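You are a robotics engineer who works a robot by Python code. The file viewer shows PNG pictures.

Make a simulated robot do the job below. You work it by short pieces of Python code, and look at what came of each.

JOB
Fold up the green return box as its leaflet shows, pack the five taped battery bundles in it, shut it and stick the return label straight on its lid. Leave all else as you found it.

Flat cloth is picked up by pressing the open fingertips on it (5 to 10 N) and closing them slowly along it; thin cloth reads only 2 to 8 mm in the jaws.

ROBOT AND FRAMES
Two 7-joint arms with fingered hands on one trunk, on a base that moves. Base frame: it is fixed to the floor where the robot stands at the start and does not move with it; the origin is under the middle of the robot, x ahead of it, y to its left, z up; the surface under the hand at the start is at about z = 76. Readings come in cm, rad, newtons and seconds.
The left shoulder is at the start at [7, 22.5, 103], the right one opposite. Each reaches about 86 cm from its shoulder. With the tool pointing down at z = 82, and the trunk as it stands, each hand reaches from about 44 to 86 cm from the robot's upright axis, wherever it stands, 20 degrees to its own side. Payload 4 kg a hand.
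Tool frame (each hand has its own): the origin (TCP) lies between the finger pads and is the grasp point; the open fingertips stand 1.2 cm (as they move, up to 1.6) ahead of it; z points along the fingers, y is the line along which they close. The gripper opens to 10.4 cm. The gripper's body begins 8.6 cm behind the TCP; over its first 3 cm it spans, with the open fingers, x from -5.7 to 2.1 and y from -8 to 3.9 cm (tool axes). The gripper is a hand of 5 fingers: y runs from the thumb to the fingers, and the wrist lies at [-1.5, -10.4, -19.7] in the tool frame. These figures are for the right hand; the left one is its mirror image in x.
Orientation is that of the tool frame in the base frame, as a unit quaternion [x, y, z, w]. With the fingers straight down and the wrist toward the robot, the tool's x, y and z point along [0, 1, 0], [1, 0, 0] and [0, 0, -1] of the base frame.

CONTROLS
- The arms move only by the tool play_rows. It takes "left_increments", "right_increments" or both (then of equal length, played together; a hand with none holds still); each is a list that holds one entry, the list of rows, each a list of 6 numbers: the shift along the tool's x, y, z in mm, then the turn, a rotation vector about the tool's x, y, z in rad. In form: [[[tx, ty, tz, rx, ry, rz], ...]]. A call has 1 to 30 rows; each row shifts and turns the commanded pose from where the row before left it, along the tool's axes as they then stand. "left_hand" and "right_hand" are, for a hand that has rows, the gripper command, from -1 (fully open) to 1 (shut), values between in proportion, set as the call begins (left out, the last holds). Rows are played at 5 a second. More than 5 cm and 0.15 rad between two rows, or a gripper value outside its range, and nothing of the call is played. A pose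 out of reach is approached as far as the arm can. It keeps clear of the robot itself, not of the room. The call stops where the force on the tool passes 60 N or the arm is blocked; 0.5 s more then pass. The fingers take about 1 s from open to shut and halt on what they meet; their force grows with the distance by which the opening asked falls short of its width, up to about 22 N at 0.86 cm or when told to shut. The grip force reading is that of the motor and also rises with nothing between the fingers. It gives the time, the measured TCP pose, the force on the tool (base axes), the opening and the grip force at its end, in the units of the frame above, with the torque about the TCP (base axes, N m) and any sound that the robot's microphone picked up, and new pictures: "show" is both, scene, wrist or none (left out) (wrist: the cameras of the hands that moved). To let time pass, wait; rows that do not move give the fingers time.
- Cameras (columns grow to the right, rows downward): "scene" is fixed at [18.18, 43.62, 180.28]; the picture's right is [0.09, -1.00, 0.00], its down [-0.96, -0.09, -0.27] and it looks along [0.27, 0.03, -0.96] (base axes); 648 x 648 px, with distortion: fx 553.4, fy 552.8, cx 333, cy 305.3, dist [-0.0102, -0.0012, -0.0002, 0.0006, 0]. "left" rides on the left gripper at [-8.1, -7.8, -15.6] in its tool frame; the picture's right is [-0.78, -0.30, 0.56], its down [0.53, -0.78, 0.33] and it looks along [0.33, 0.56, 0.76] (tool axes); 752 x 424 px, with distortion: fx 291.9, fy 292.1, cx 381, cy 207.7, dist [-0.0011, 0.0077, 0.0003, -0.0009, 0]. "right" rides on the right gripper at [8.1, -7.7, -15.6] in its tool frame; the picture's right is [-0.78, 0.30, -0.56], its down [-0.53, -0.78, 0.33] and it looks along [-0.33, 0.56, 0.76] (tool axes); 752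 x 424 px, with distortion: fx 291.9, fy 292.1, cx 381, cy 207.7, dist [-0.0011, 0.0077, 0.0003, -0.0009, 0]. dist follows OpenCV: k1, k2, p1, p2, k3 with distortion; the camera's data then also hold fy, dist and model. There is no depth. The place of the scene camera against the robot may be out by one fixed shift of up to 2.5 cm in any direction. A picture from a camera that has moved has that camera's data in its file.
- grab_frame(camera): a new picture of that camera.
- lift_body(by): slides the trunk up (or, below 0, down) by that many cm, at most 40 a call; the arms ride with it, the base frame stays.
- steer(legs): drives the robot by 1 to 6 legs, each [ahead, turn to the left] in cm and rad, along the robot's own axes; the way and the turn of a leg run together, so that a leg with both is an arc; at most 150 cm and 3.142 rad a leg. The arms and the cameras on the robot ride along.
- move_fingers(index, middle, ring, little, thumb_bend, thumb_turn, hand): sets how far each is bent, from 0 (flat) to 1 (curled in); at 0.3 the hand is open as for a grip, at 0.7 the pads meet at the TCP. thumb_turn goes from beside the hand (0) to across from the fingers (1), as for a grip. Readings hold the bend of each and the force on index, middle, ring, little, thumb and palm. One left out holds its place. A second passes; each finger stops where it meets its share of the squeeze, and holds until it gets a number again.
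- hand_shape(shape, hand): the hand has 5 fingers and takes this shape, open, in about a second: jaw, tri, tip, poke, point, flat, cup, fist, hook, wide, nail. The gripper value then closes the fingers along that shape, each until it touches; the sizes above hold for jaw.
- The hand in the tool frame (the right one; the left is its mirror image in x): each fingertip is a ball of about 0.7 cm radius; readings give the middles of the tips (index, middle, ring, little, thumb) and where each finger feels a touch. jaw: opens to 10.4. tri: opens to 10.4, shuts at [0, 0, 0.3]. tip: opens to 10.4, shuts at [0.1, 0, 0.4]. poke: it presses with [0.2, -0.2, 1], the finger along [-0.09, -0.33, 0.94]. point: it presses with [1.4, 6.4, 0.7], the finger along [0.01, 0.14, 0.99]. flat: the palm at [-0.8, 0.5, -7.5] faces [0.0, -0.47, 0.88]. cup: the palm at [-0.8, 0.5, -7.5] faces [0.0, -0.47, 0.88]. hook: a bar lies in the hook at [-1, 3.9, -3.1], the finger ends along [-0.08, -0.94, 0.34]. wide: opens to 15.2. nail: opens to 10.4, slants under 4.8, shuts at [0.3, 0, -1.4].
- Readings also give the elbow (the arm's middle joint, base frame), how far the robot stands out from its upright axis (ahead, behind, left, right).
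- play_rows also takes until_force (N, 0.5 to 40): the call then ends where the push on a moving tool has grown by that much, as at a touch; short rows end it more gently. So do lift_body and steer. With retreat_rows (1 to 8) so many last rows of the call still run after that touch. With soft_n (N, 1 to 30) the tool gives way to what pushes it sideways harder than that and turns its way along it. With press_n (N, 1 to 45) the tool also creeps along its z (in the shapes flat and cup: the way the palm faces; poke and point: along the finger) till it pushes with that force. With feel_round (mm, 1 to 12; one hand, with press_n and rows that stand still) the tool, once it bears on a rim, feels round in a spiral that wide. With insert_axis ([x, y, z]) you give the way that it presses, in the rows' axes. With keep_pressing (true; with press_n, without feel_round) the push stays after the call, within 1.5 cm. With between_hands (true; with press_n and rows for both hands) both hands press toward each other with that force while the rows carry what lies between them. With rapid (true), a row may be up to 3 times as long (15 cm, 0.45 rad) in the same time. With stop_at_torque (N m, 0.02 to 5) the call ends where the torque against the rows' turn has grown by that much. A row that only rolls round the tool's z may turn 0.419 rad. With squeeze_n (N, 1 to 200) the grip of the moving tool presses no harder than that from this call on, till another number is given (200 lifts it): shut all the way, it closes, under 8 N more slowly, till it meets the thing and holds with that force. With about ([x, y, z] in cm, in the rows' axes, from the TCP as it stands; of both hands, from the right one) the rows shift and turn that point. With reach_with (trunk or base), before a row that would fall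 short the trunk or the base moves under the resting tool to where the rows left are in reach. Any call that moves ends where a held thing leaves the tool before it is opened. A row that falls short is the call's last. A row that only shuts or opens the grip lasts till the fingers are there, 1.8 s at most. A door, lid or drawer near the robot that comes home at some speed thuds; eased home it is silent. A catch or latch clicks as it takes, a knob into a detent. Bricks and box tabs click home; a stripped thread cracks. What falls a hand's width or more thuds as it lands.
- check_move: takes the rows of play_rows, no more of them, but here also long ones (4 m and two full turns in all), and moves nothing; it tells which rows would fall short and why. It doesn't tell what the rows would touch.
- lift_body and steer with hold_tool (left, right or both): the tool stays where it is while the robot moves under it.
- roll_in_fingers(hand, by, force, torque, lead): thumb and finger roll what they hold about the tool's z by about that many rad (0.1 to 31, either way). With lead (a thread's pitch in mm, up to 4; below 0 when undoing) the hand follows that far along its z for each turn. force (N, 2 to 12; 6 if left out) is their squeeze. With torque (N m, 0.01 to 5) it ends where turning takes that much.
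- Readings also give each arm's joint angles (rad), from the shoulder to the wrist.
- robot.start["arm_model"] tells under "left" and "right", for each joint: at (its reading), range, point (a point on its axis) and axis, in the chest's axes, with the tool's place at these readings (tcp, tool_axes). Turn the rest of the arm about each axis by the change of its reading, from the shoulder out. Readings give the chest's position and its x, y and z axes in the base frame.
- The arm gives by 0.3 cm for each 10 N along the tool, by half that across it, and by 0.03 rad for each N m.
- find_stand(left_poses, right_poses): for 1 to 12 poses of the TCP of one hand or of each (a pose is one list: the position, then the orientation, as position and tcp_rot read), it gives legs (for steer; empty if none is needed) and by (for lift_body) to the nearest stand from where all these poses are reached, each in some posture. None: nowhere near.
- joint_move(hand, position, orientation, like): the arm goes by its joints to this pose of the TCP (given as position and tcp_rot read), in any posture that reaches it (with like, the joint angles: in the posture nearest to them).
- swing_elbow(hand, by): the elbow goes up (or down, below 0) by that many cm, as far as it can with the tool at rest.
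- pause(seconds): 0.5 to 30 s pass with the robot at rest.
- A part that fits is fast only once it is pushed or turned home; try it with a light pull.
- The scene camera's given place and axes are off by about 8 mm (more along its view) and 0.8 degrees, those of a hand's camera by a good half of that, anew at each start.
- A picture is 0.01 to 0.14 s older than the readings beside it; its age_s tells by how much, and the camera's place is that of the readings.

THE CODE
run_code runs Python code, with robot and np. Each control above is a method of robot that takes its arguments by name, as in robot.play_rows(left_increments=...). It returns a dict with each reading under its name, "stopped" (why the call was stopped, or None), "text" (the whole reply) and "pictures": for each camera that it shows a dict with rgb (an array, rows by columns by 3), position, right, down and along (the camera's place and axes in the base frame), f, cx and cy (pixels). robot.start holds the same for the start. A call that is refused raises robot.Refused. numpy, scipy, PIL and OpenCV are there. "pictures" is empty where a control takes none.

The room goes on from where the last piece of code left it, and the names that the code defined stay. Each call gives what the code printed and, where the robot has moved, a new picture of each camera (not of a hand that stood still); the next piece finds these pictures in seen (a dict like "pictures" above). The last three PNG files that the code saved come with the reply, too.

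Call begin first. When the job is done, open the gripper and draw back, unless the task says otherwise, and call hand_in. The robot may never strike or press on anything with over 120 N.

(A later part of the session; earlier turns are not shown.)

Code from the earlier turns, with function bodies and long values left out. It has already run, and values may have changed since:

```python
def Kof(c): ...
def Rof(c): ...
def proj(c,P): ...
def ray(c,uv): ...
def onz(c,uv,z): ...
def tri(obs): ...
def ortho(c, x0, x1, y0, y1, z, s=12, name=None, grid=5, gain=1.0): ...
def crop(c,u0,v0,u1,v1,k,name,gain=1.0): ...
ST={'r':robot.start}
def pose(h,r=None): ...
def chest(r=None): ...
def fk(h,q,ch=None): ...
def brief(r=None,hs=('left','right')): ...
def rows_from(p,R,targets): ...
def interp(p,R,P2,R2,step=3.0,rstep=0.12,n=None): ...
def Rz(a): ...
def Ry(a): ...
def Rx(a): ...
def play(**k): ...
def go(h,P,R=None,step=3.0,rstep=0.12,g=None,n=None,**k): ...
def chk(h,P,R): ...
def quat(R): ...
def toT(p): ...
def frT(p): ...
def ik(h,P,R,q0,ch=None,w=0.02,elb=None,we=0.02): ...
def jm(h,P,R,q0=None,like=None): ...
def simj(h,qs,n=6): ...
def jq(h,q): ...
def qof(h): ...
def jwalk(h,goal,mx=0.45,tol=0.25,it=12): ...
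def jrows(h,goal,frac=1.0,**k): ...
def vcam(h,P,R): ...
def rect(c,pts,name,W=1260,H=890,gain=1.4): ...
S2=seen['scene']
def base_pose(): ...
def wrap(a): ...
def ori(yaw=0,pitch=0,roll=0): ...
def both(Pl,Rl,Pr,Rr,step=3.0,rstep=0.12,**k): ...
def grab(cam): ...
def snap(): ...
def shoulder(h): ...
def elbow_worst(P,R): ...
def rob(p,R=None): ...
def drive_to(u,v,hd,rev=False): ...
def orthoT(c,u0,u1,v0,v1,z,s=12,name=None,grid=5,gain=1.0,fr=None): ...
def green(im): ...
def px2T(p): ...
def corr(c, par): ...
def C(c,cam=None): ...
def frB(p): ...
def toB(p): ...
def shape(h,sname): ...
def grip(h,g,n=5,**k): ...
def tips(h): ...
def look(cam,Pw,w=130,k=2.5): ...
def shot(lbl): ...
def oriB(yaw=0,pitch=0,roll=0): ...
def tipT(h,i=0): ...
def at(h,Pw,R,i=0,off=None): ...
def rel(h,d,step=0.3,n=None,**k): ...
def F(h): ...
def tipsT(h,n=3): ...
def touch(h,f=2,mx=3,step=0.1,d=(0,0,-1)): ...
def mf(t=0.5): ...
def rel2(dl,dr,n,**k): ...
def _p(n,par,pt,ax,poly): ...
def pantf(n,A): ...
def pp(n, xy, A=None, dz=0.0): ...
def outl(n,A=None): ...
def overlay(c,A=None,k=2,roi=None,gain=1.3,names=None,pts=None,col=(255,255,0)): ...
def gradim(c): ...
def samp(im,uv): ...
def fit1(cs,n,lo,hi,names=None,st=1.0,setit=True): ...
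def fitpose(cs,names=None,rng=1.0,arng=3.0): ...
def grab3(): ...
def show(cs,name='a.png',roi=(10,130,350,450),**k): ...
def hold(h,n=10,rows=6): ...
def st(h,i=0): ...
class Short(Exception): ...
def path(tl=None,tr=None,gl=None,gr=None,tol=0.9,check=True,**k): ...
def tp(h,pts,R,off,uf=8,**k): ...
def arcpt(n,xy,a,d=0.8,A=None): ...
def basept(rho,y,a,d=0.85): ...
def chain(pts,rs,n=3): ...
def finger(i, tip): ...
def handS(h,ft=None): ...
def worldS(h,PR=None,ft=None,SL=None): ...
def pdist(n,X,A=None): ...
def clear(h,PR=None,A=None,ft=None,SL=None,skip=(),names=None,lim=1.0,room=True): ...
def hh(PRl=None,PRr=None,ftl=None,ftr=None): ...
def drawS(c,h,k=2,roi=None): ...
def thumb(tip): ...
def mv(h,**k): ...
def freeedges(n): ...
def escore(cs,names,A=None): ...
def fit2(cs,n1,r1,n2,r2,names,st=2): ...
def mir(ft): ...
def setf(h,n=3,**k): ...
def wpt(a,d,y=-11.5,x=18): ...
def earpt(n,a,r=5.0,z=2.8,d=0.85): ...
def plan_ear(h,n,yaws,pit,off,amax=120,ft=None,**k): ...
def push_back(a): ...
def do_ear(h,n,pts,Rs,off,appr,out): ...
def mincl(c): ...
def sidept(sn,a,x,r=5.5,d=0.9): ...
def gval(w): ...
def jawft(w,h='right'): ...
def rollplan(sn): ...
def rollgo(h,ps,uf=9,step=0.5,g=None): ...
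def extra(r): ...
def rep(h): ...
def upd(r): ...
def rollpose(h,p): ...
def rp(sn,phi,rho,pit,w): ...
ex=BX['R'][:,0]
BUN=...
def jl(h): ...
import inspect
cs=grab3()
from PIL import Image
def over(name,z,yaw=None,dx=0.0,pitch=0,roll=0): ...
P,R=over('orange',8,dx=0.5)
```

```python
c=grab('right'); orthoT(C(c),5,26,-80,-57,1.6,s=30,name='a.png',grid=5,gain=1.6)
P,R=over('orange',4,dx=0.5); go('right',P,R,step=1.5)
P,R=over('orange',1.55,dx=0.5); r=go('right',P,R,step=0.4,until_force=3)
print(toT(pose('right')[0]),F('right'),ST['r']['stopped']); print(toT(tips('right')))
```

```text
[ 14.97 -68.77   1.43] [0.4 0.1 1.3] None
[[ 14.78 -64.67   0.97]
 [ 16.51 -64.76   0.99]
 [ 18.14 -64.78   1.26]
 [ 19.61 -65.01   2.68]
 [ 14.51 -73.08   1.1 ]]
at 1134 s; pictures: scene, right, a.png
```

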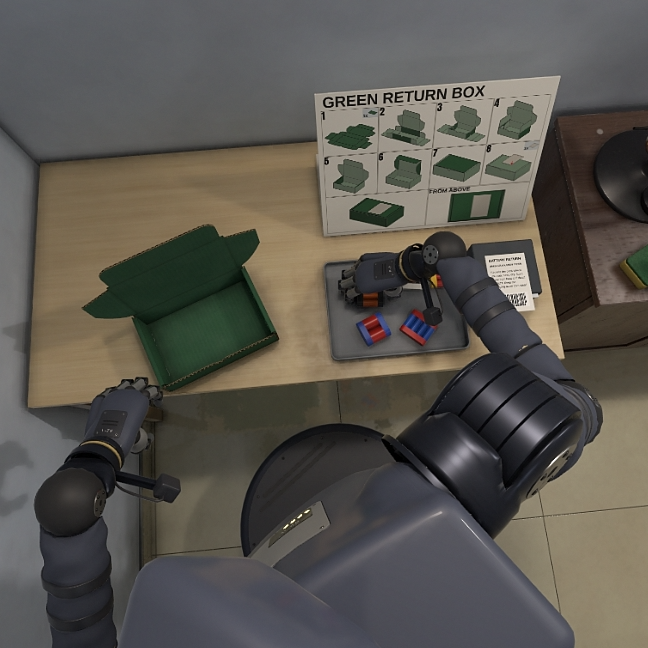

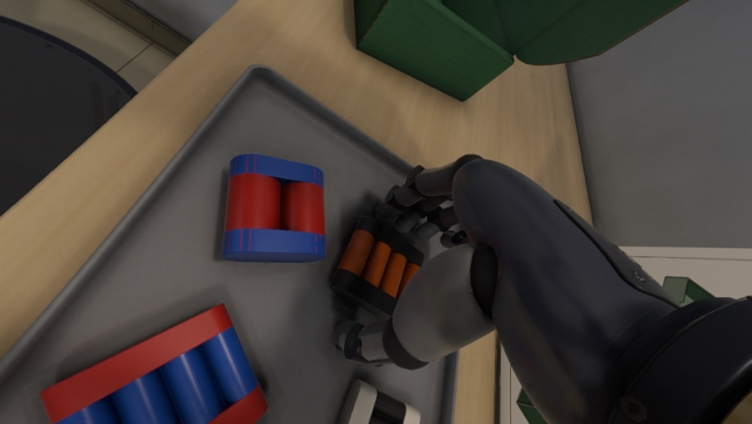

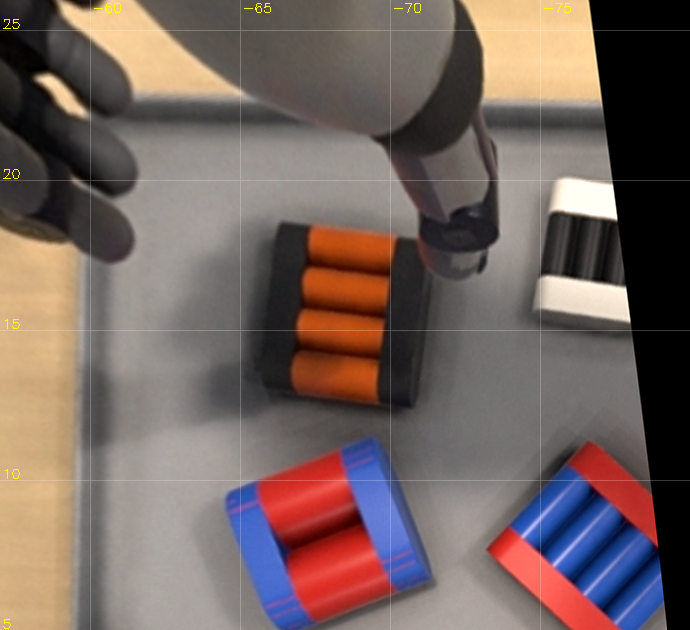

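```python
rel('right',[0,0,0.08]+0*ex,n=2)
r=grip('right',1,n=7,squeeze_n=12); brief(hs=('right',)); print(toT(tips('right')))
rel('right',[0,0,3],step=0.6); brief(hs=('right',))
rel('right',[0,0,8],step=1.5); brief(hs=('right',))
```

```text
t 1136.9 stopped: None
  right p [49.48 36.54 77.61] F [ 0.1  0.4 -0.7] w 4.37 ff [6.7, 3.5, 1.8, 0.0, 11.7, 0.1] elb [26.24, 10.55, 105.55] q [-0.39  0.45  0.28  1.63  1.16 -1.1  -1.29]
[[ 14.6  -65.96   1.19]
 [ 16.27 -66.1    1.19]
 [ 17.96 -66.36   1.63]
 [ 19.48 -65.26   2.83]
 [ 14.4  -71.95   1.28]]
t 1138.3 stopped: None
  right p [49.72 36.55 80.6 ] F [-0.7 -0.2 -2.2] w 4.33 ff [6.3, 3.7, 2.0, 0.0, 11.9, 0.0] elb [26.44, 9.82, 105.86] q [-0.42  0.47  0.31  1.73  1.16 -1.16 -1.22]
t 1139.9 stopped: None
  right p [49.6  36.51 88.63] F [-0.1 -0.4 -0.7] w 4.31 ff [6.3, 3.8, 1.6, 0.1, 11.8, 0.0] elb [27.04, 7.44, 107.42] q [-0.47  0.54  0.41  1.96  1.19 -1.28 -1.03]
at 1140 s; pictures: scene, right
```

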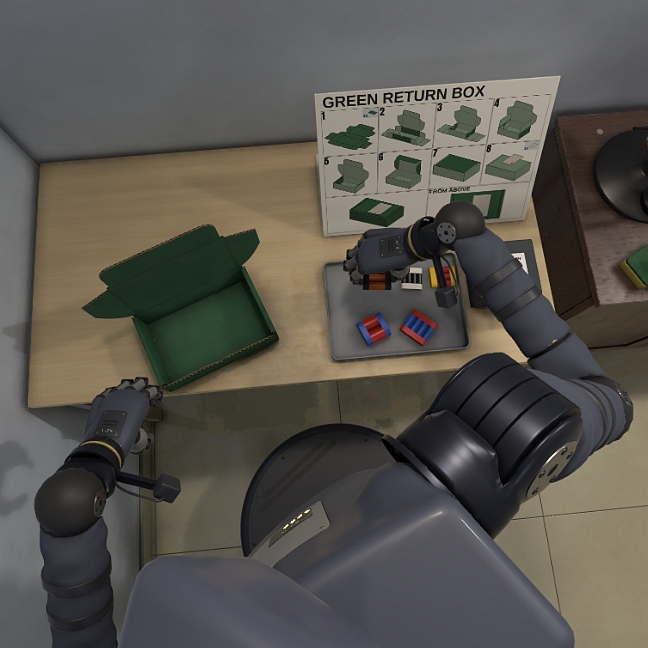

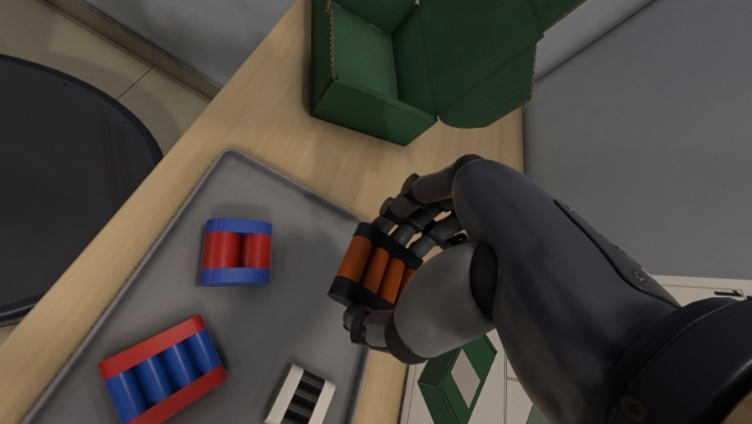

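```python
def placeP(x,y,z,yaw=0,pitch=0,roll=0): return frB([x,y,z]),oriB(yaw,pitch,roll)
for x,y,z,pit in [(-0.2,-4.9,1.6,0),(-0.2,-4.9,6,0),(-0.2,-4.9,11,0),(-0.8,-4.9,1.6,0),(-0.8,-4.6,1.6,0)]:
    print(x,y,z,clear('right',placeP(x,y,z,0,pit),ft=jawft(6.4),lim=1.5))
P,R=placeP(-2,-14,12.5)
go('right',frT([12,-60,12.6]),ori(50,0))
go('right',P,R)
P,R=placeP(-0.5,-4.8,10.5); go('right',P,R,step=2)
brief(hs=('right',))
cs=grab3(); show(cs)
```

```text
-0.2 -4.9 1.6 {'base': (0.2, 'middletip'), 'front': (0.9, 'thumb'), 'back': (0.9, 'middle'), 'beR': (0.5, 'little'), 'sideR': (0.8, 'little'), 'spR': (0.1, 'little'), 'inR': (0.1, 'little'), 'table': (0.5, 'middletip')}
-0.2 -4.9 6 {'lid': (1.1, 'middle'), 'beR': (1.4, 'littletip'), 'sideR': (1.5, 'littletip'), 'spR': (0.9, 'littletip'), 'inR': (0.9, 'littletip')}
-0.2 -4.9 11 {'lid': (1.3, 'middle')}
-0.8 -4.9 1.6 {'base': (0.2, 'middletip'), 'front': (0.3, 'thumb'), 'beR': (0.5, 'little'), 'sideR': (0.8, 'little'), 'spR': (0.1, 'little'), 'inR': (0.1, 'little'), 'table': (0.5, 'middletip')}
-0.8 -4.6 1.6 {'base': (0.2, 'middletip'), 'front': (0.3, 'thumb'), 'beR': (0.8, 'little'), 'sideR': (1.1, 'little'), 'spR': (0.4, 'little'), 'inR': (0.4, 'little'), 'table': (0.5, 'middletip')}
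t 1144.6 stopped: None
  right p [41.95 62.94 86.53] F [ 0.8  0.3 -1.2] w 4.38 ff [6.3, 4.0, 1.7, 0.1, 11.7, 0.0] elb [26.68, 26.65, 100.85] q [ 0.02  0.16 -0.5   1.87 -0.31 -1.35  0.8 ]
at 1145 s; pictures: scene, right, a.png
```

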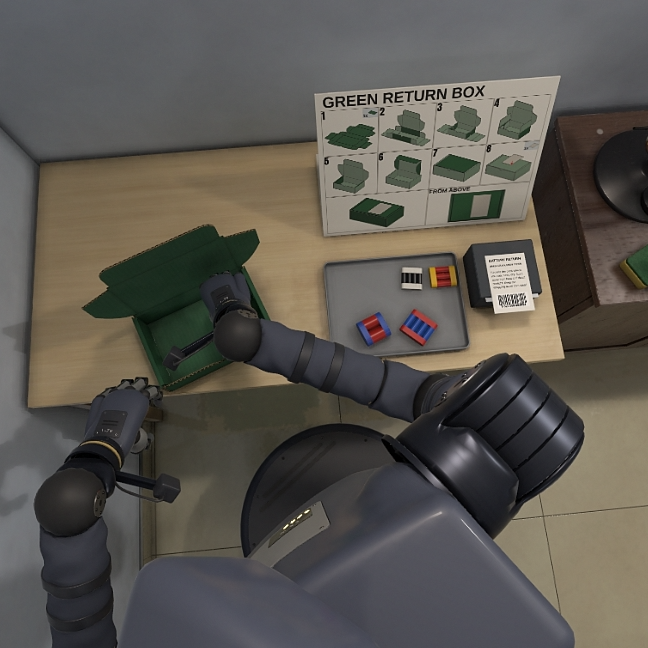

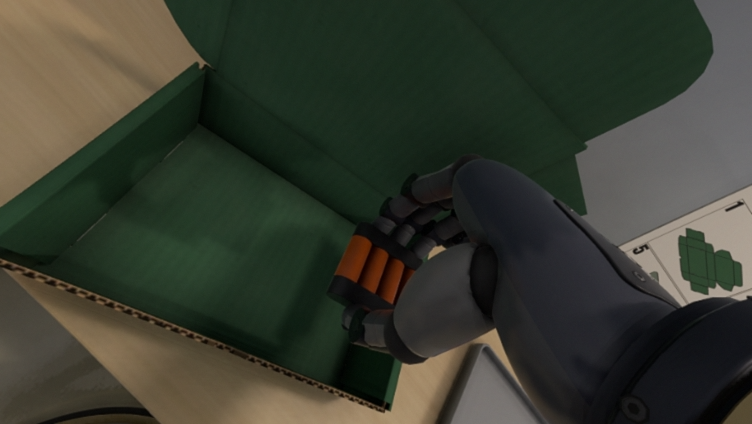

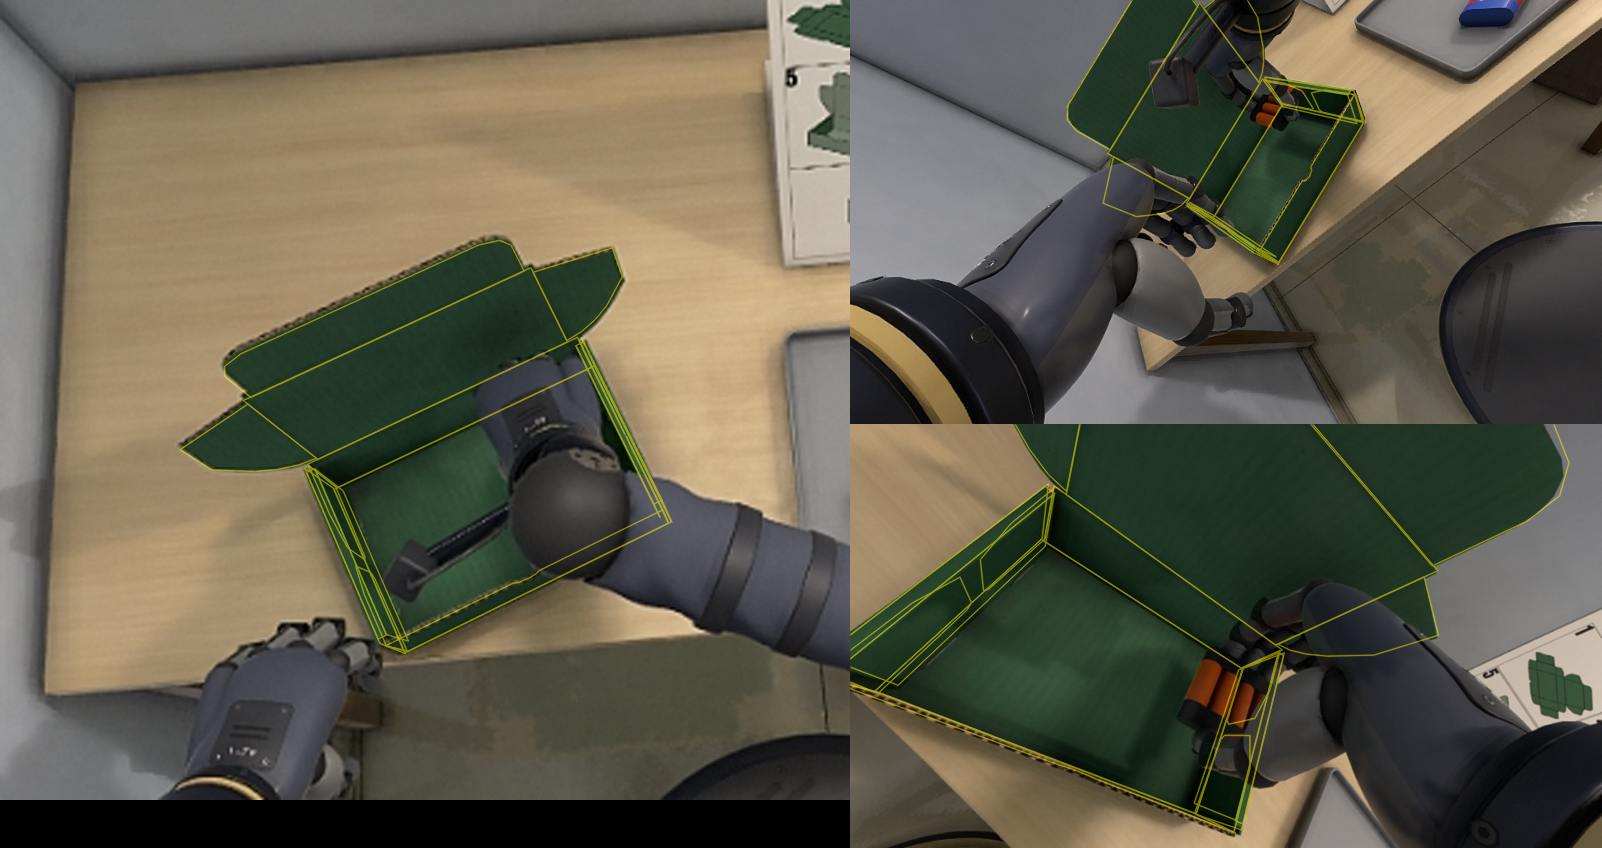

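```python
def putdown(x,y,zend,wopen,ztop=11.0,**k):
    P,R=placeP(x,y,zend+2.0,**k); r=go('right',P,R,step=0.6,until_force=4)
    print('mid',toB(pose('right')[0]),F('right'),r['stopped'])
    if r['stopped']: raise Short('early touch')
    P,R=placeP(x,y,zend-0.4,**k); r=go('right',P,R,step=0.15,until_force=2.0)
    print('down',toB(pose('right')[0]),F('right'),r['stopped'])
    grip('right',gval(wopen),n=5); brief(hs=('right',))
    p=toB(pose('right')[0])
    P,R=placeP(x,y,p[2]+2.5,**k); r=go('right',P,R,step=0.5,until_force=4)
    if r['stopped']: raise Short('touch on way up')
    P,R=placeP(x-0.3,y,ztop,**k); r=go('right',P,R,step=1.5)
P,R=placeP(-0.2,-4.6,9); go('right',P,R,step=1)
putdown(-0.2,-4.6,1.6,6.2)
cs=grab3(); show(cs)
```

```text
mid [-0.17 -4.37  3.62] [ 0.   0.3 -1. ] None
FORCE STOP stopped in row 17 (right hand): the forc [ 0.4 -0.7  0.2] [-1.4  0.1  0.2]
down [-0.23 -4.64  1.56] [-1.4  0.1  0.2] stopped in row 17 (right hand): the force on the tool changed by as much as was asked; the commanded pose now lies on the row's line, as far along as the tool got
t 1153.9 stopped: None
  right p [42.11 63.31 77.53] F [0.7 0.2 0.3] w 6.22 ff [0.1, 0.0, 0.0, 0.1, 0.0, 0.0] elb [29.1, 26.06, 101.21] q [ 0.07  0.22 -0.62  1.58 -0.32 -1.11  1.01]
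at 1157 s; pictures: scene, right, a.png
```

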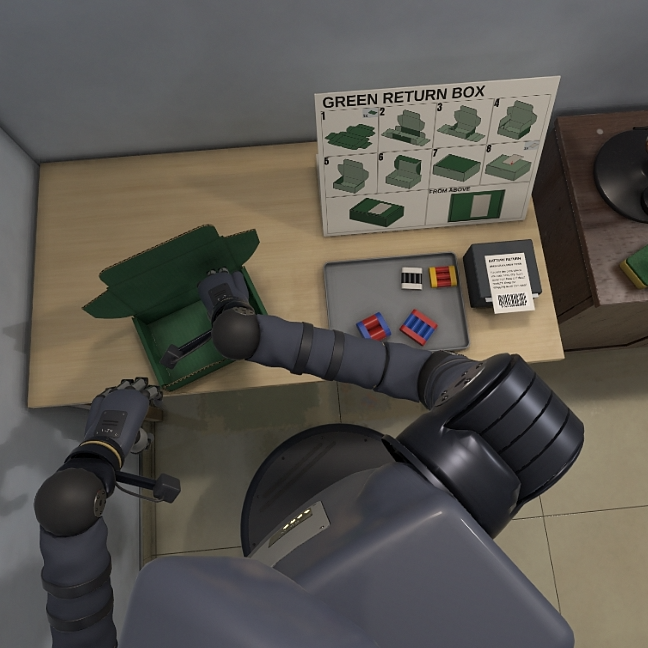

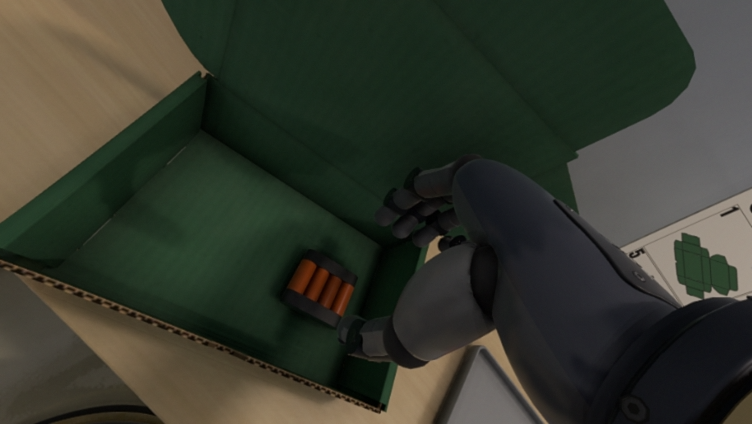

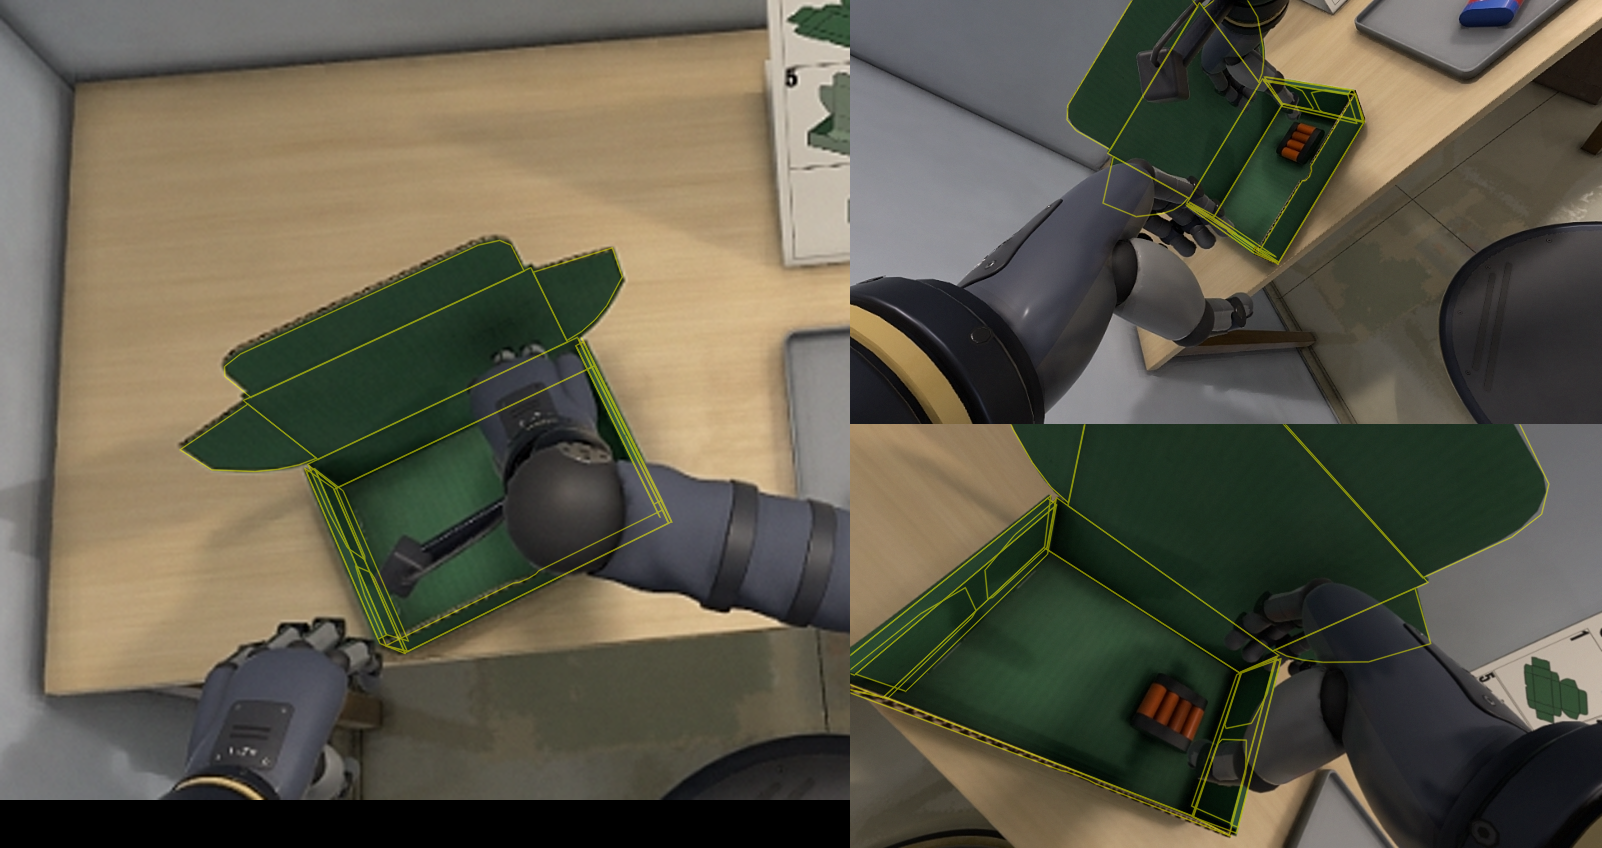

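```python
orthoT(C(cs[2]),-9,9,-12,12,1.7,s=30,name='b.png',grid=5,gain=1.8,fr=frB)
def totray(name,z,dx=0.5,w=7.0,**k):
    go('right',*placeP(-2.5,-14,12.5))
    P,R=over(name,9,dx=dx,**k); go('right',P,R,g=gval(w))
    grip('right',gval(w),n=2)
    c=grab('right'); 
    b=BUN[name]['c']; orthoT(C(c),b[0]-9,b[0]+9,b[1]-10,b[1]+10,BUN[name]['h']+0.2,s=30,name='a.png',grid=5,gain=1.6)
    P,R=over(name,z+2.5,dx=dx,**k); go('right',P,R,step=1.2)
    P,R=over(name,z,dx=dx,**k); r=go('right',P,R,step=0.3,until_force=3)
    print(toT(pose('right')[0]),F('right'),ST['r']['stopped']); print(toT(tips('right')))
totray('C',1.65)
```

```text
[  7.82 -68.01   1.83] [0.5 0.  0.1] None
[[ 11.58 -65.94   1.54]
 [ 12.1  -67.55   1.38]
 [ 12.81 -68.97   1.89]
 [ 13.38 -70.37   3.22]
 [  3.9  -69.54   1.47]]
at 1164 s; pictures: scene, right, b.png, a.png
```

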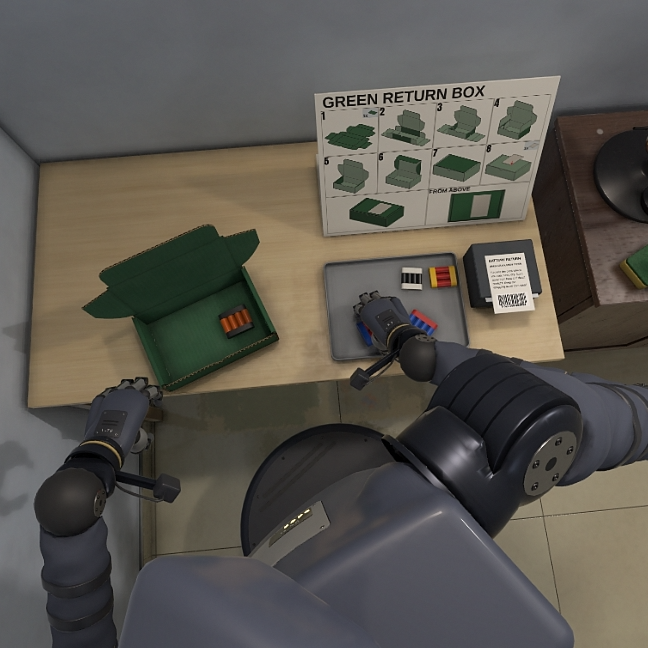

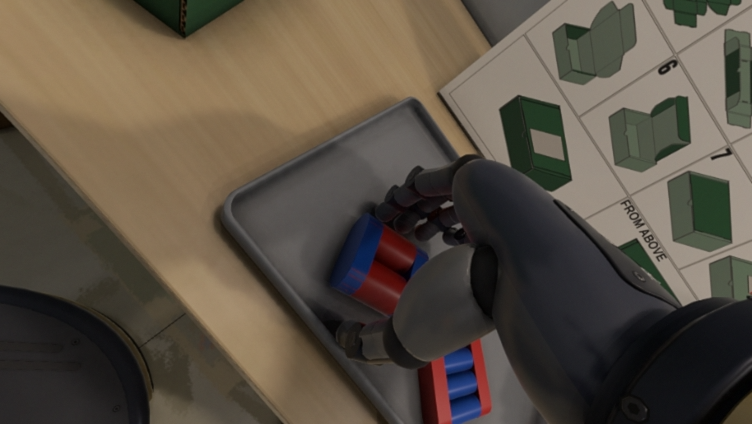

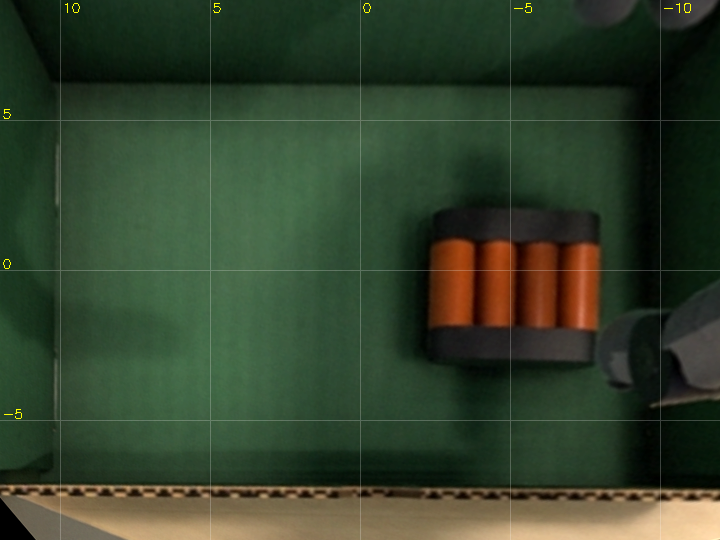

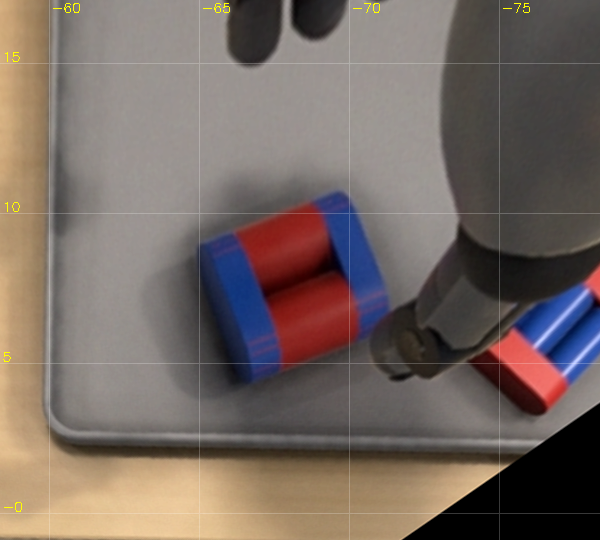

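```python
jl('right')
rel('right',[0,0,-0.3],n=3,until_force=3)
r=grip('right',1,n=7,squeeze_n=14); brief(hs=('right',)); print(toT(tips('right')))
rel('right',[0,0,2],step=0.5); brief(hs=('right',))
rel('right',[0,0,8],step=1.5); brief(hs=('right',)); jl('right')
```

```text
right [-0.69  0.65 -0.23  2.   -0.29 -0.74  1.11] elbT [-14.77 -97.2   35.75]
t 1167.5 stopped: None
  right p [42.37 35.92 77.56] F [-0.3  0.1  0. ] w 4.4 ff [7.1, 4.5, 1.9, 0.1, 13.6, 0.0] elb [25.54, 2.88, 111.33] q [-0.69  0.65 -0.23  2.   -0.29 -0.74  1.11]
[[ 10.29 -66.37   1.14]
 [ 10.9  -68.07   1.22]
 [ 11.49 -69.46   1.55]
 [ 11.62 -71.16   2.82]
 [  4.86 -69.05   1.23]]
t 1168.7 stopped: None
  right p [42.39 35.82 79.65] F [ 0.   0.4 -1. ] w 4.4 ff [7.0, 3.9, 2.1, 0.0, 12.8, 0.0] elb [26.15, 2.31, 112.77] q [-0.72  0.68 -0.2   2.07 -0.26 -0.78  1.1 ]
t 1170.3 stopped: None
  right p [42.47 35.94 87.46] F [ 0.1  0.4 -1.1] w 4.37 ff [6.9, 3.9, 2.3, 0.0, 13.1, 0.0] elb [28.33, -0.03, 116.72] q [-0.83  0.81 -0.08  2.33 -0.14 -0.95  1.1 ]
right [-0.83  0.81 -0.08  2.33 -0.14 -0.95  1.1 ] elbT [ -12.8  -100.65   40.72]
at 1170 s; pictures: scene, right
```

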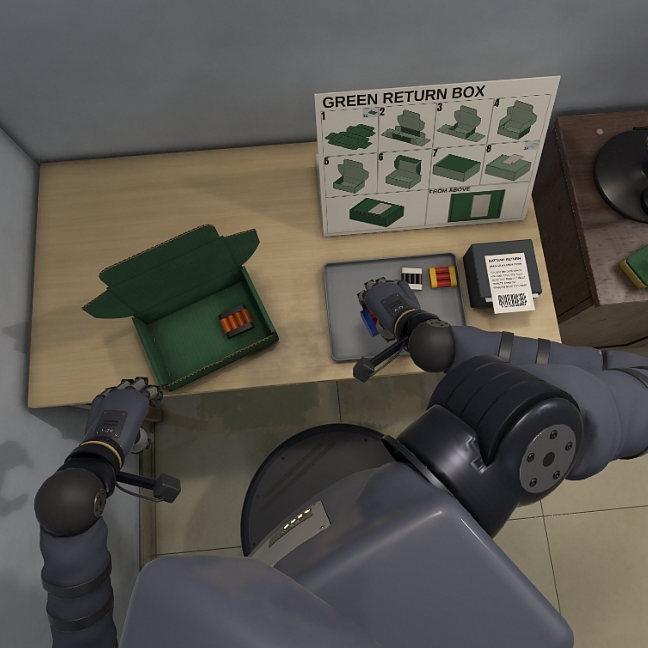

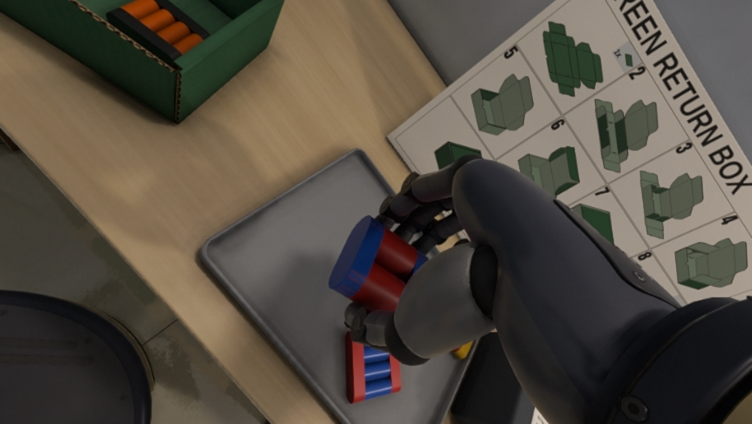

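```python
print(clear('right',placeP(-0.2,6.6,1.6),ft=jawft(6.2),lim=1.5))
go('right',*placeP(-2,-14,12.5))
go('right',*placeP(-0.8,0,11.5)); go('right',*placeP(-0.2,6.6,10),step=2)
brief(hs=('right',))
putdown(-0.2,6.6,1.55,6.2)
cs=grab3(); show(cs); orthoT(C(cs[2]),-9,9,-12,12,1.7,s=30,name='b.png',grid=5,gain=1.8,fr=frB);
```

```text
{'base': (0.2, 'indextip'), 'front': (1.0, 'thumb'), 'back': (1.0, 'middle'), 'table': (0.5, 'indextip')}
t 1175.2 stopped: None
  right p [36.35 72.71 85.92] F [-0.1 -0.5 -1.1] w 4.41 ff [6.8, 4.6, 1.9, 0.0, 13.3, 0.0] elb [30.25, 35.24, 102.23] q [ 0.31  0.08 -0.84  1.59 -0.29 -1.45  1.1 ]
Traceback (most recent call last):
  File "code105", line 6, in <module>
    putdown(-0.2,6.6,1.55,6.2)
    ~~~~~~~^^^^^^^^^^^^^^^^^^^
  File "code102", line 3, in putdown
    P,R=placeP(x,y,zend+2.0,**k); r=go('right',P,R,step=0.6,until_force=4)
                                    ~~^^^^^^^^^^^^^^^^^^^^^^^^^^^^^^^^^^^^
  File "code42", line 22, in path
    if 'fall short' in t: raise Short(t)
                          ^^^^^^^^^^^^^^
Short: right hand would fall short: row 1, 2, 3, 4, 5, 6, 7, 8, 9, 10, 11 (row 1: the arm would meet the other arm; short by 0.5 cm and 0.0 rad; the last pose is in reach with the trunk moved by 5.0 cm; with reach_with the robot looks for a place from which the rows are in reach)
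right fingertips at the last pose, as now bent (base frame): [[38.3, 75.0, 79.3], [39.1, 73.5, 79.3], [40.1, 72.1, 79.7], [40.6, 70.6, 80.9], [33.6, 71.3, 79.4]]
at 1175 s; pictures: scene, right
```

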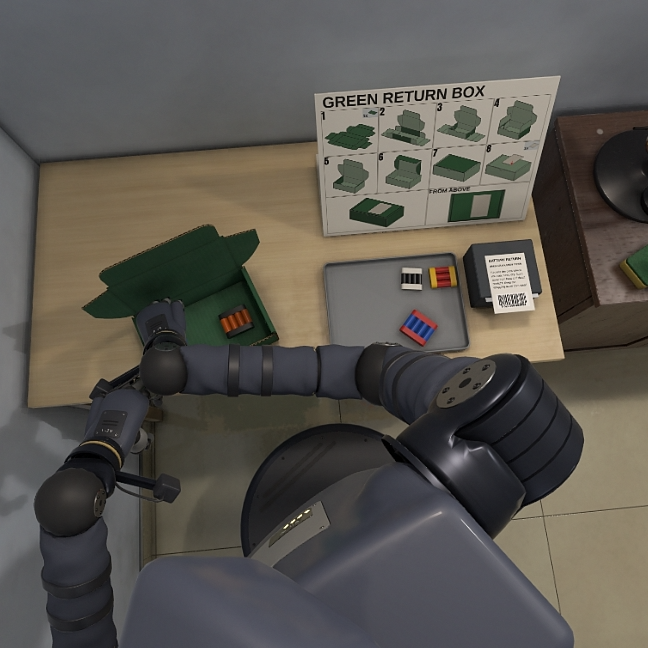

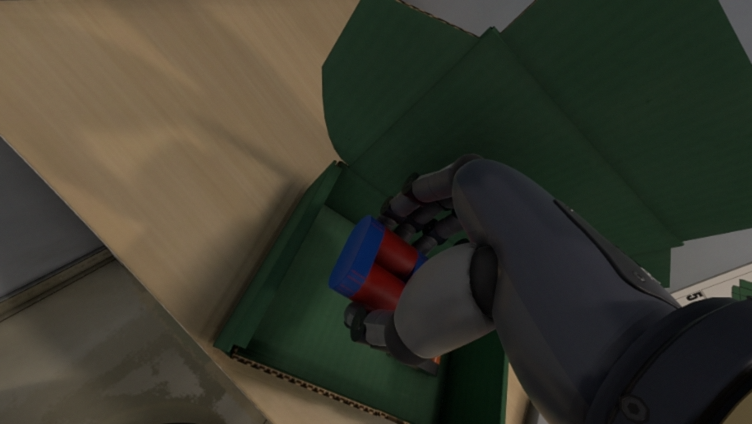

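```python
pl,Al=pose('left'); print(toT(pl), toT(ST['r']['left_elbow']))
go('left',frT([-15,-29,15]),Al,step=1.5)
print(toT(pose('left')[0]), toT(ST['r']['left_elbow']), hh())
putdown(-0.2,6.6,1.55,6.2)
cs=grab3(); show(cs); orthoT(C(cs[2]),-9,9,-12,12,1.7,s=30,name='b.png',grid=5,gain=1.8,fr=frB);
```

```text
[ -6.2  -30.72  20.53] [-43.81 -24.23  26.54]
[-14.98 -28.98  15.  ] [-55.67 -23.93  30.76] (7.2, 'ring', 'cam')
mid [-0.32  6.67  3.75] [ 0.1  0.7 -0.3] None
FORCE STOP stopped in row 18 (right hand): the forc [-0.4 -0.2  0.3] [ 0.3 -0.9  0.8]
down [-0.07  6.77  1.42] [ 0.3 -0.9  0.8] stopped in row 18 (right hand): the force on the tool changed by as much as was asked; the commanded pose now lies on the row's line, as far along as the tool got
t 1187.1 stopped: None
  right p [36.27 73.13 77.41] F [-0.4  0.  -0.3] w 6.03 ff [0.0, 0.1, 0.1, 0.0, 0.0, 0.0] elb [29.44, 35.84, 102.09] q [ 0.3   0.04 -0.87  1.3  -0.35 -1.21  1.23]
at 1190 s; pictures: scene, right, left, a.png, b.png
```

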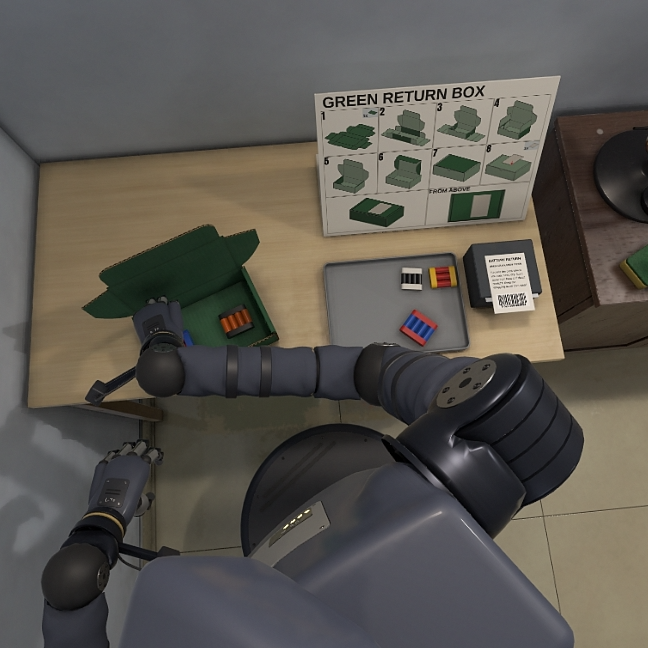

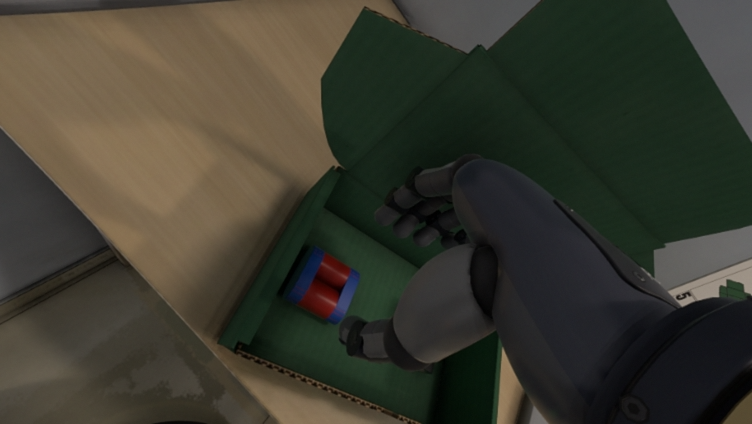

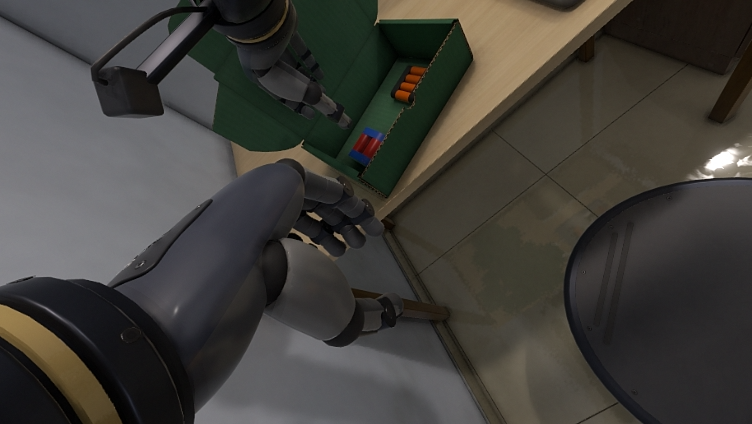

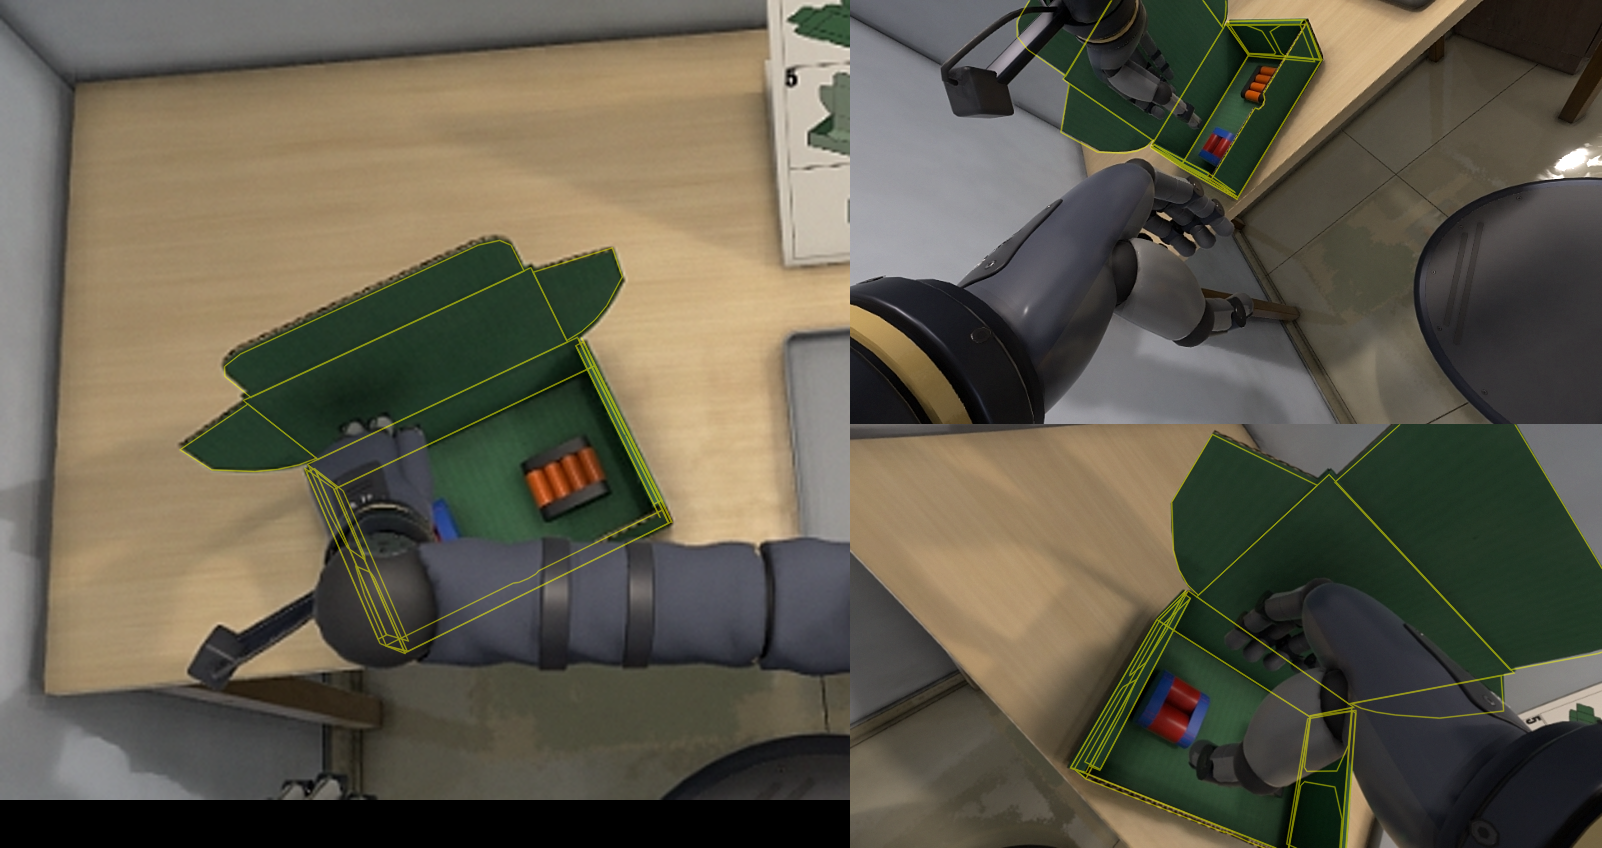

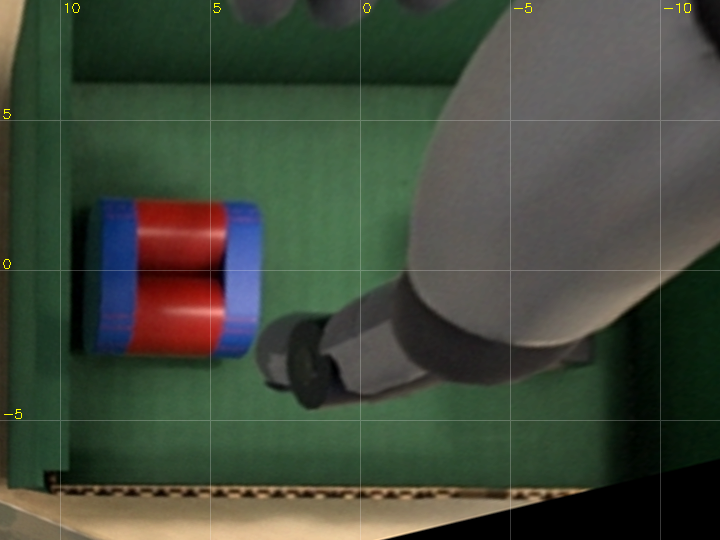

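```python
totray('blue',1.5,w=7.2); jl('right')
```

```text
[  7.22 -76.78   1.61] [ 0.2 -0.1  1.4] None
[[  9.75 -73.29   1.2 ]
 [ 11.   -74.39   1.26]
 [ 12.17 -75.5    1.69]
 [ 13.4  -76.47   2.85]
 [  4.18 -79.92   1.3 ]]
right [-0.78  1.23 -0.48  1.87 -0.91 -0.39  1.94] elbT [  -1.76 -101.53   47.45]
at 1199 s; pictures: scene, right, a.png
```

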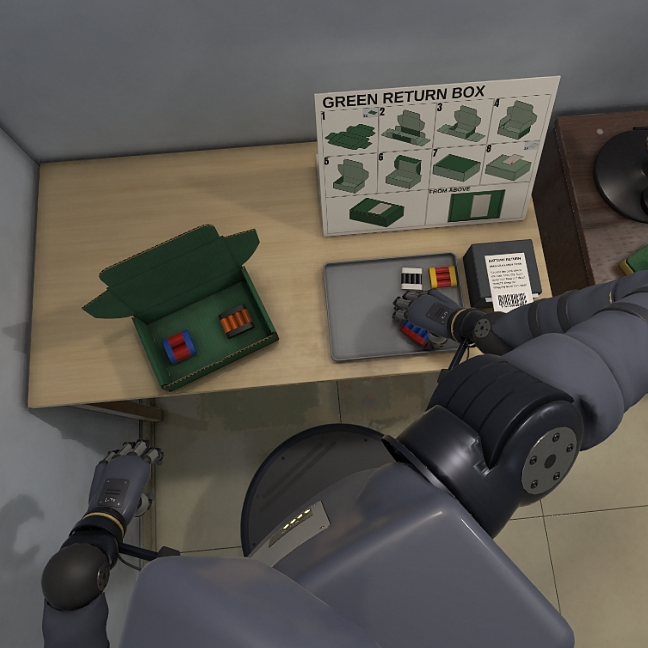

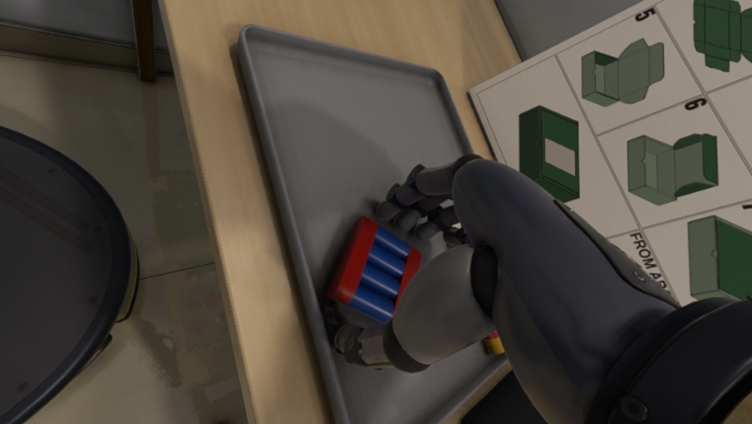

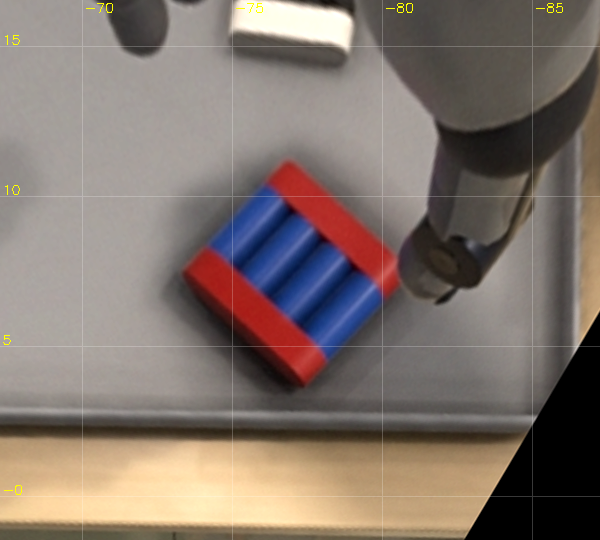

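```python
P,R=over('blue',4,dx=0.6); go('right',P,R,step=0.8,g=gval(6.7))
upd(robot.swing_elbow(hand='right',by=-18)); jl('right')
P,R=over('blue',2.2,dx=0.6); go('right',P+R[:,1]*0.15,R,step=0.6); print(F('right'))
P,R=over('blue',1.35,dx=0.6); r=go('right',P+R[:,1]*0.15,R,step=0.15,until_force=3)
print(toT(pose('right')[0]),F('right')); print(toT(tips('right')))
r=grip('right',1,n=7,squeeze_n=12); brief(hs=('right',)); print(toT(tips('right')))
rel('right',[0,0,2],step=0.5); brief(hs=('right',)); jl('right')
```

```text
right [-1.02  0.72  0.17  1.96  0.65 -0.31 -0.03] elbT [ -17.5  -101.63   42.81]
[0.1 0.6 0. ]
FORCE STOP stopped in row 6 (right hand): the force [-0.4 -0.4  0.2] [-0.3  0.   1.2]
[  7.26 -76.55   1.5 ] [-0.3  0.   1.2]
[[  9.65 -73.18   1.06]
 [ 10.89 -74.37   1.03]
 [ 12.05 -75.55   1.54]
 [ 13.33 -76.44   2.7 ]
 [  4.25 -79.54   1.17]]
t 1207.2 stopped: None
  right p [43.44 27.38 77.52] F [-0.2  0.5  0.1] w 5.01 ff [6.6, 3.3, 1.3, 0.1, 11.0, 0.0] elb [25.1, -1.02, 117.46] q [-0.96  0.72  0.1   1.88  0.65 -0.27 -0.04]
[[  8.92 -73.95   1.09]
 [ 10.26 -75.03   1.06]
 [ 11.4  -76.35   1.55]
 [ 13.14 -76.67   2.7 ]
 [  4.74 -79.09   1.2 ]]
t 1208.4 stopped: None
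  right p [43.45 27.29 79.45] F [ 1.  -0.7 -0.9] w 4.98 ff [6.4, 2.8, 1.4, 0.0, 10.7, 0.0] elb [24.74, -2.05, 118.5] q [-1.01  0.73  0.15  1.95  0.65 -0.3  -0.02]
right [-1.01  0.73  0.15  1.95  0.65 -0.3  -0.02] elbT [ -16.71 -101.96   42.5 ]
at 1208 s; pictures: scene, right
```

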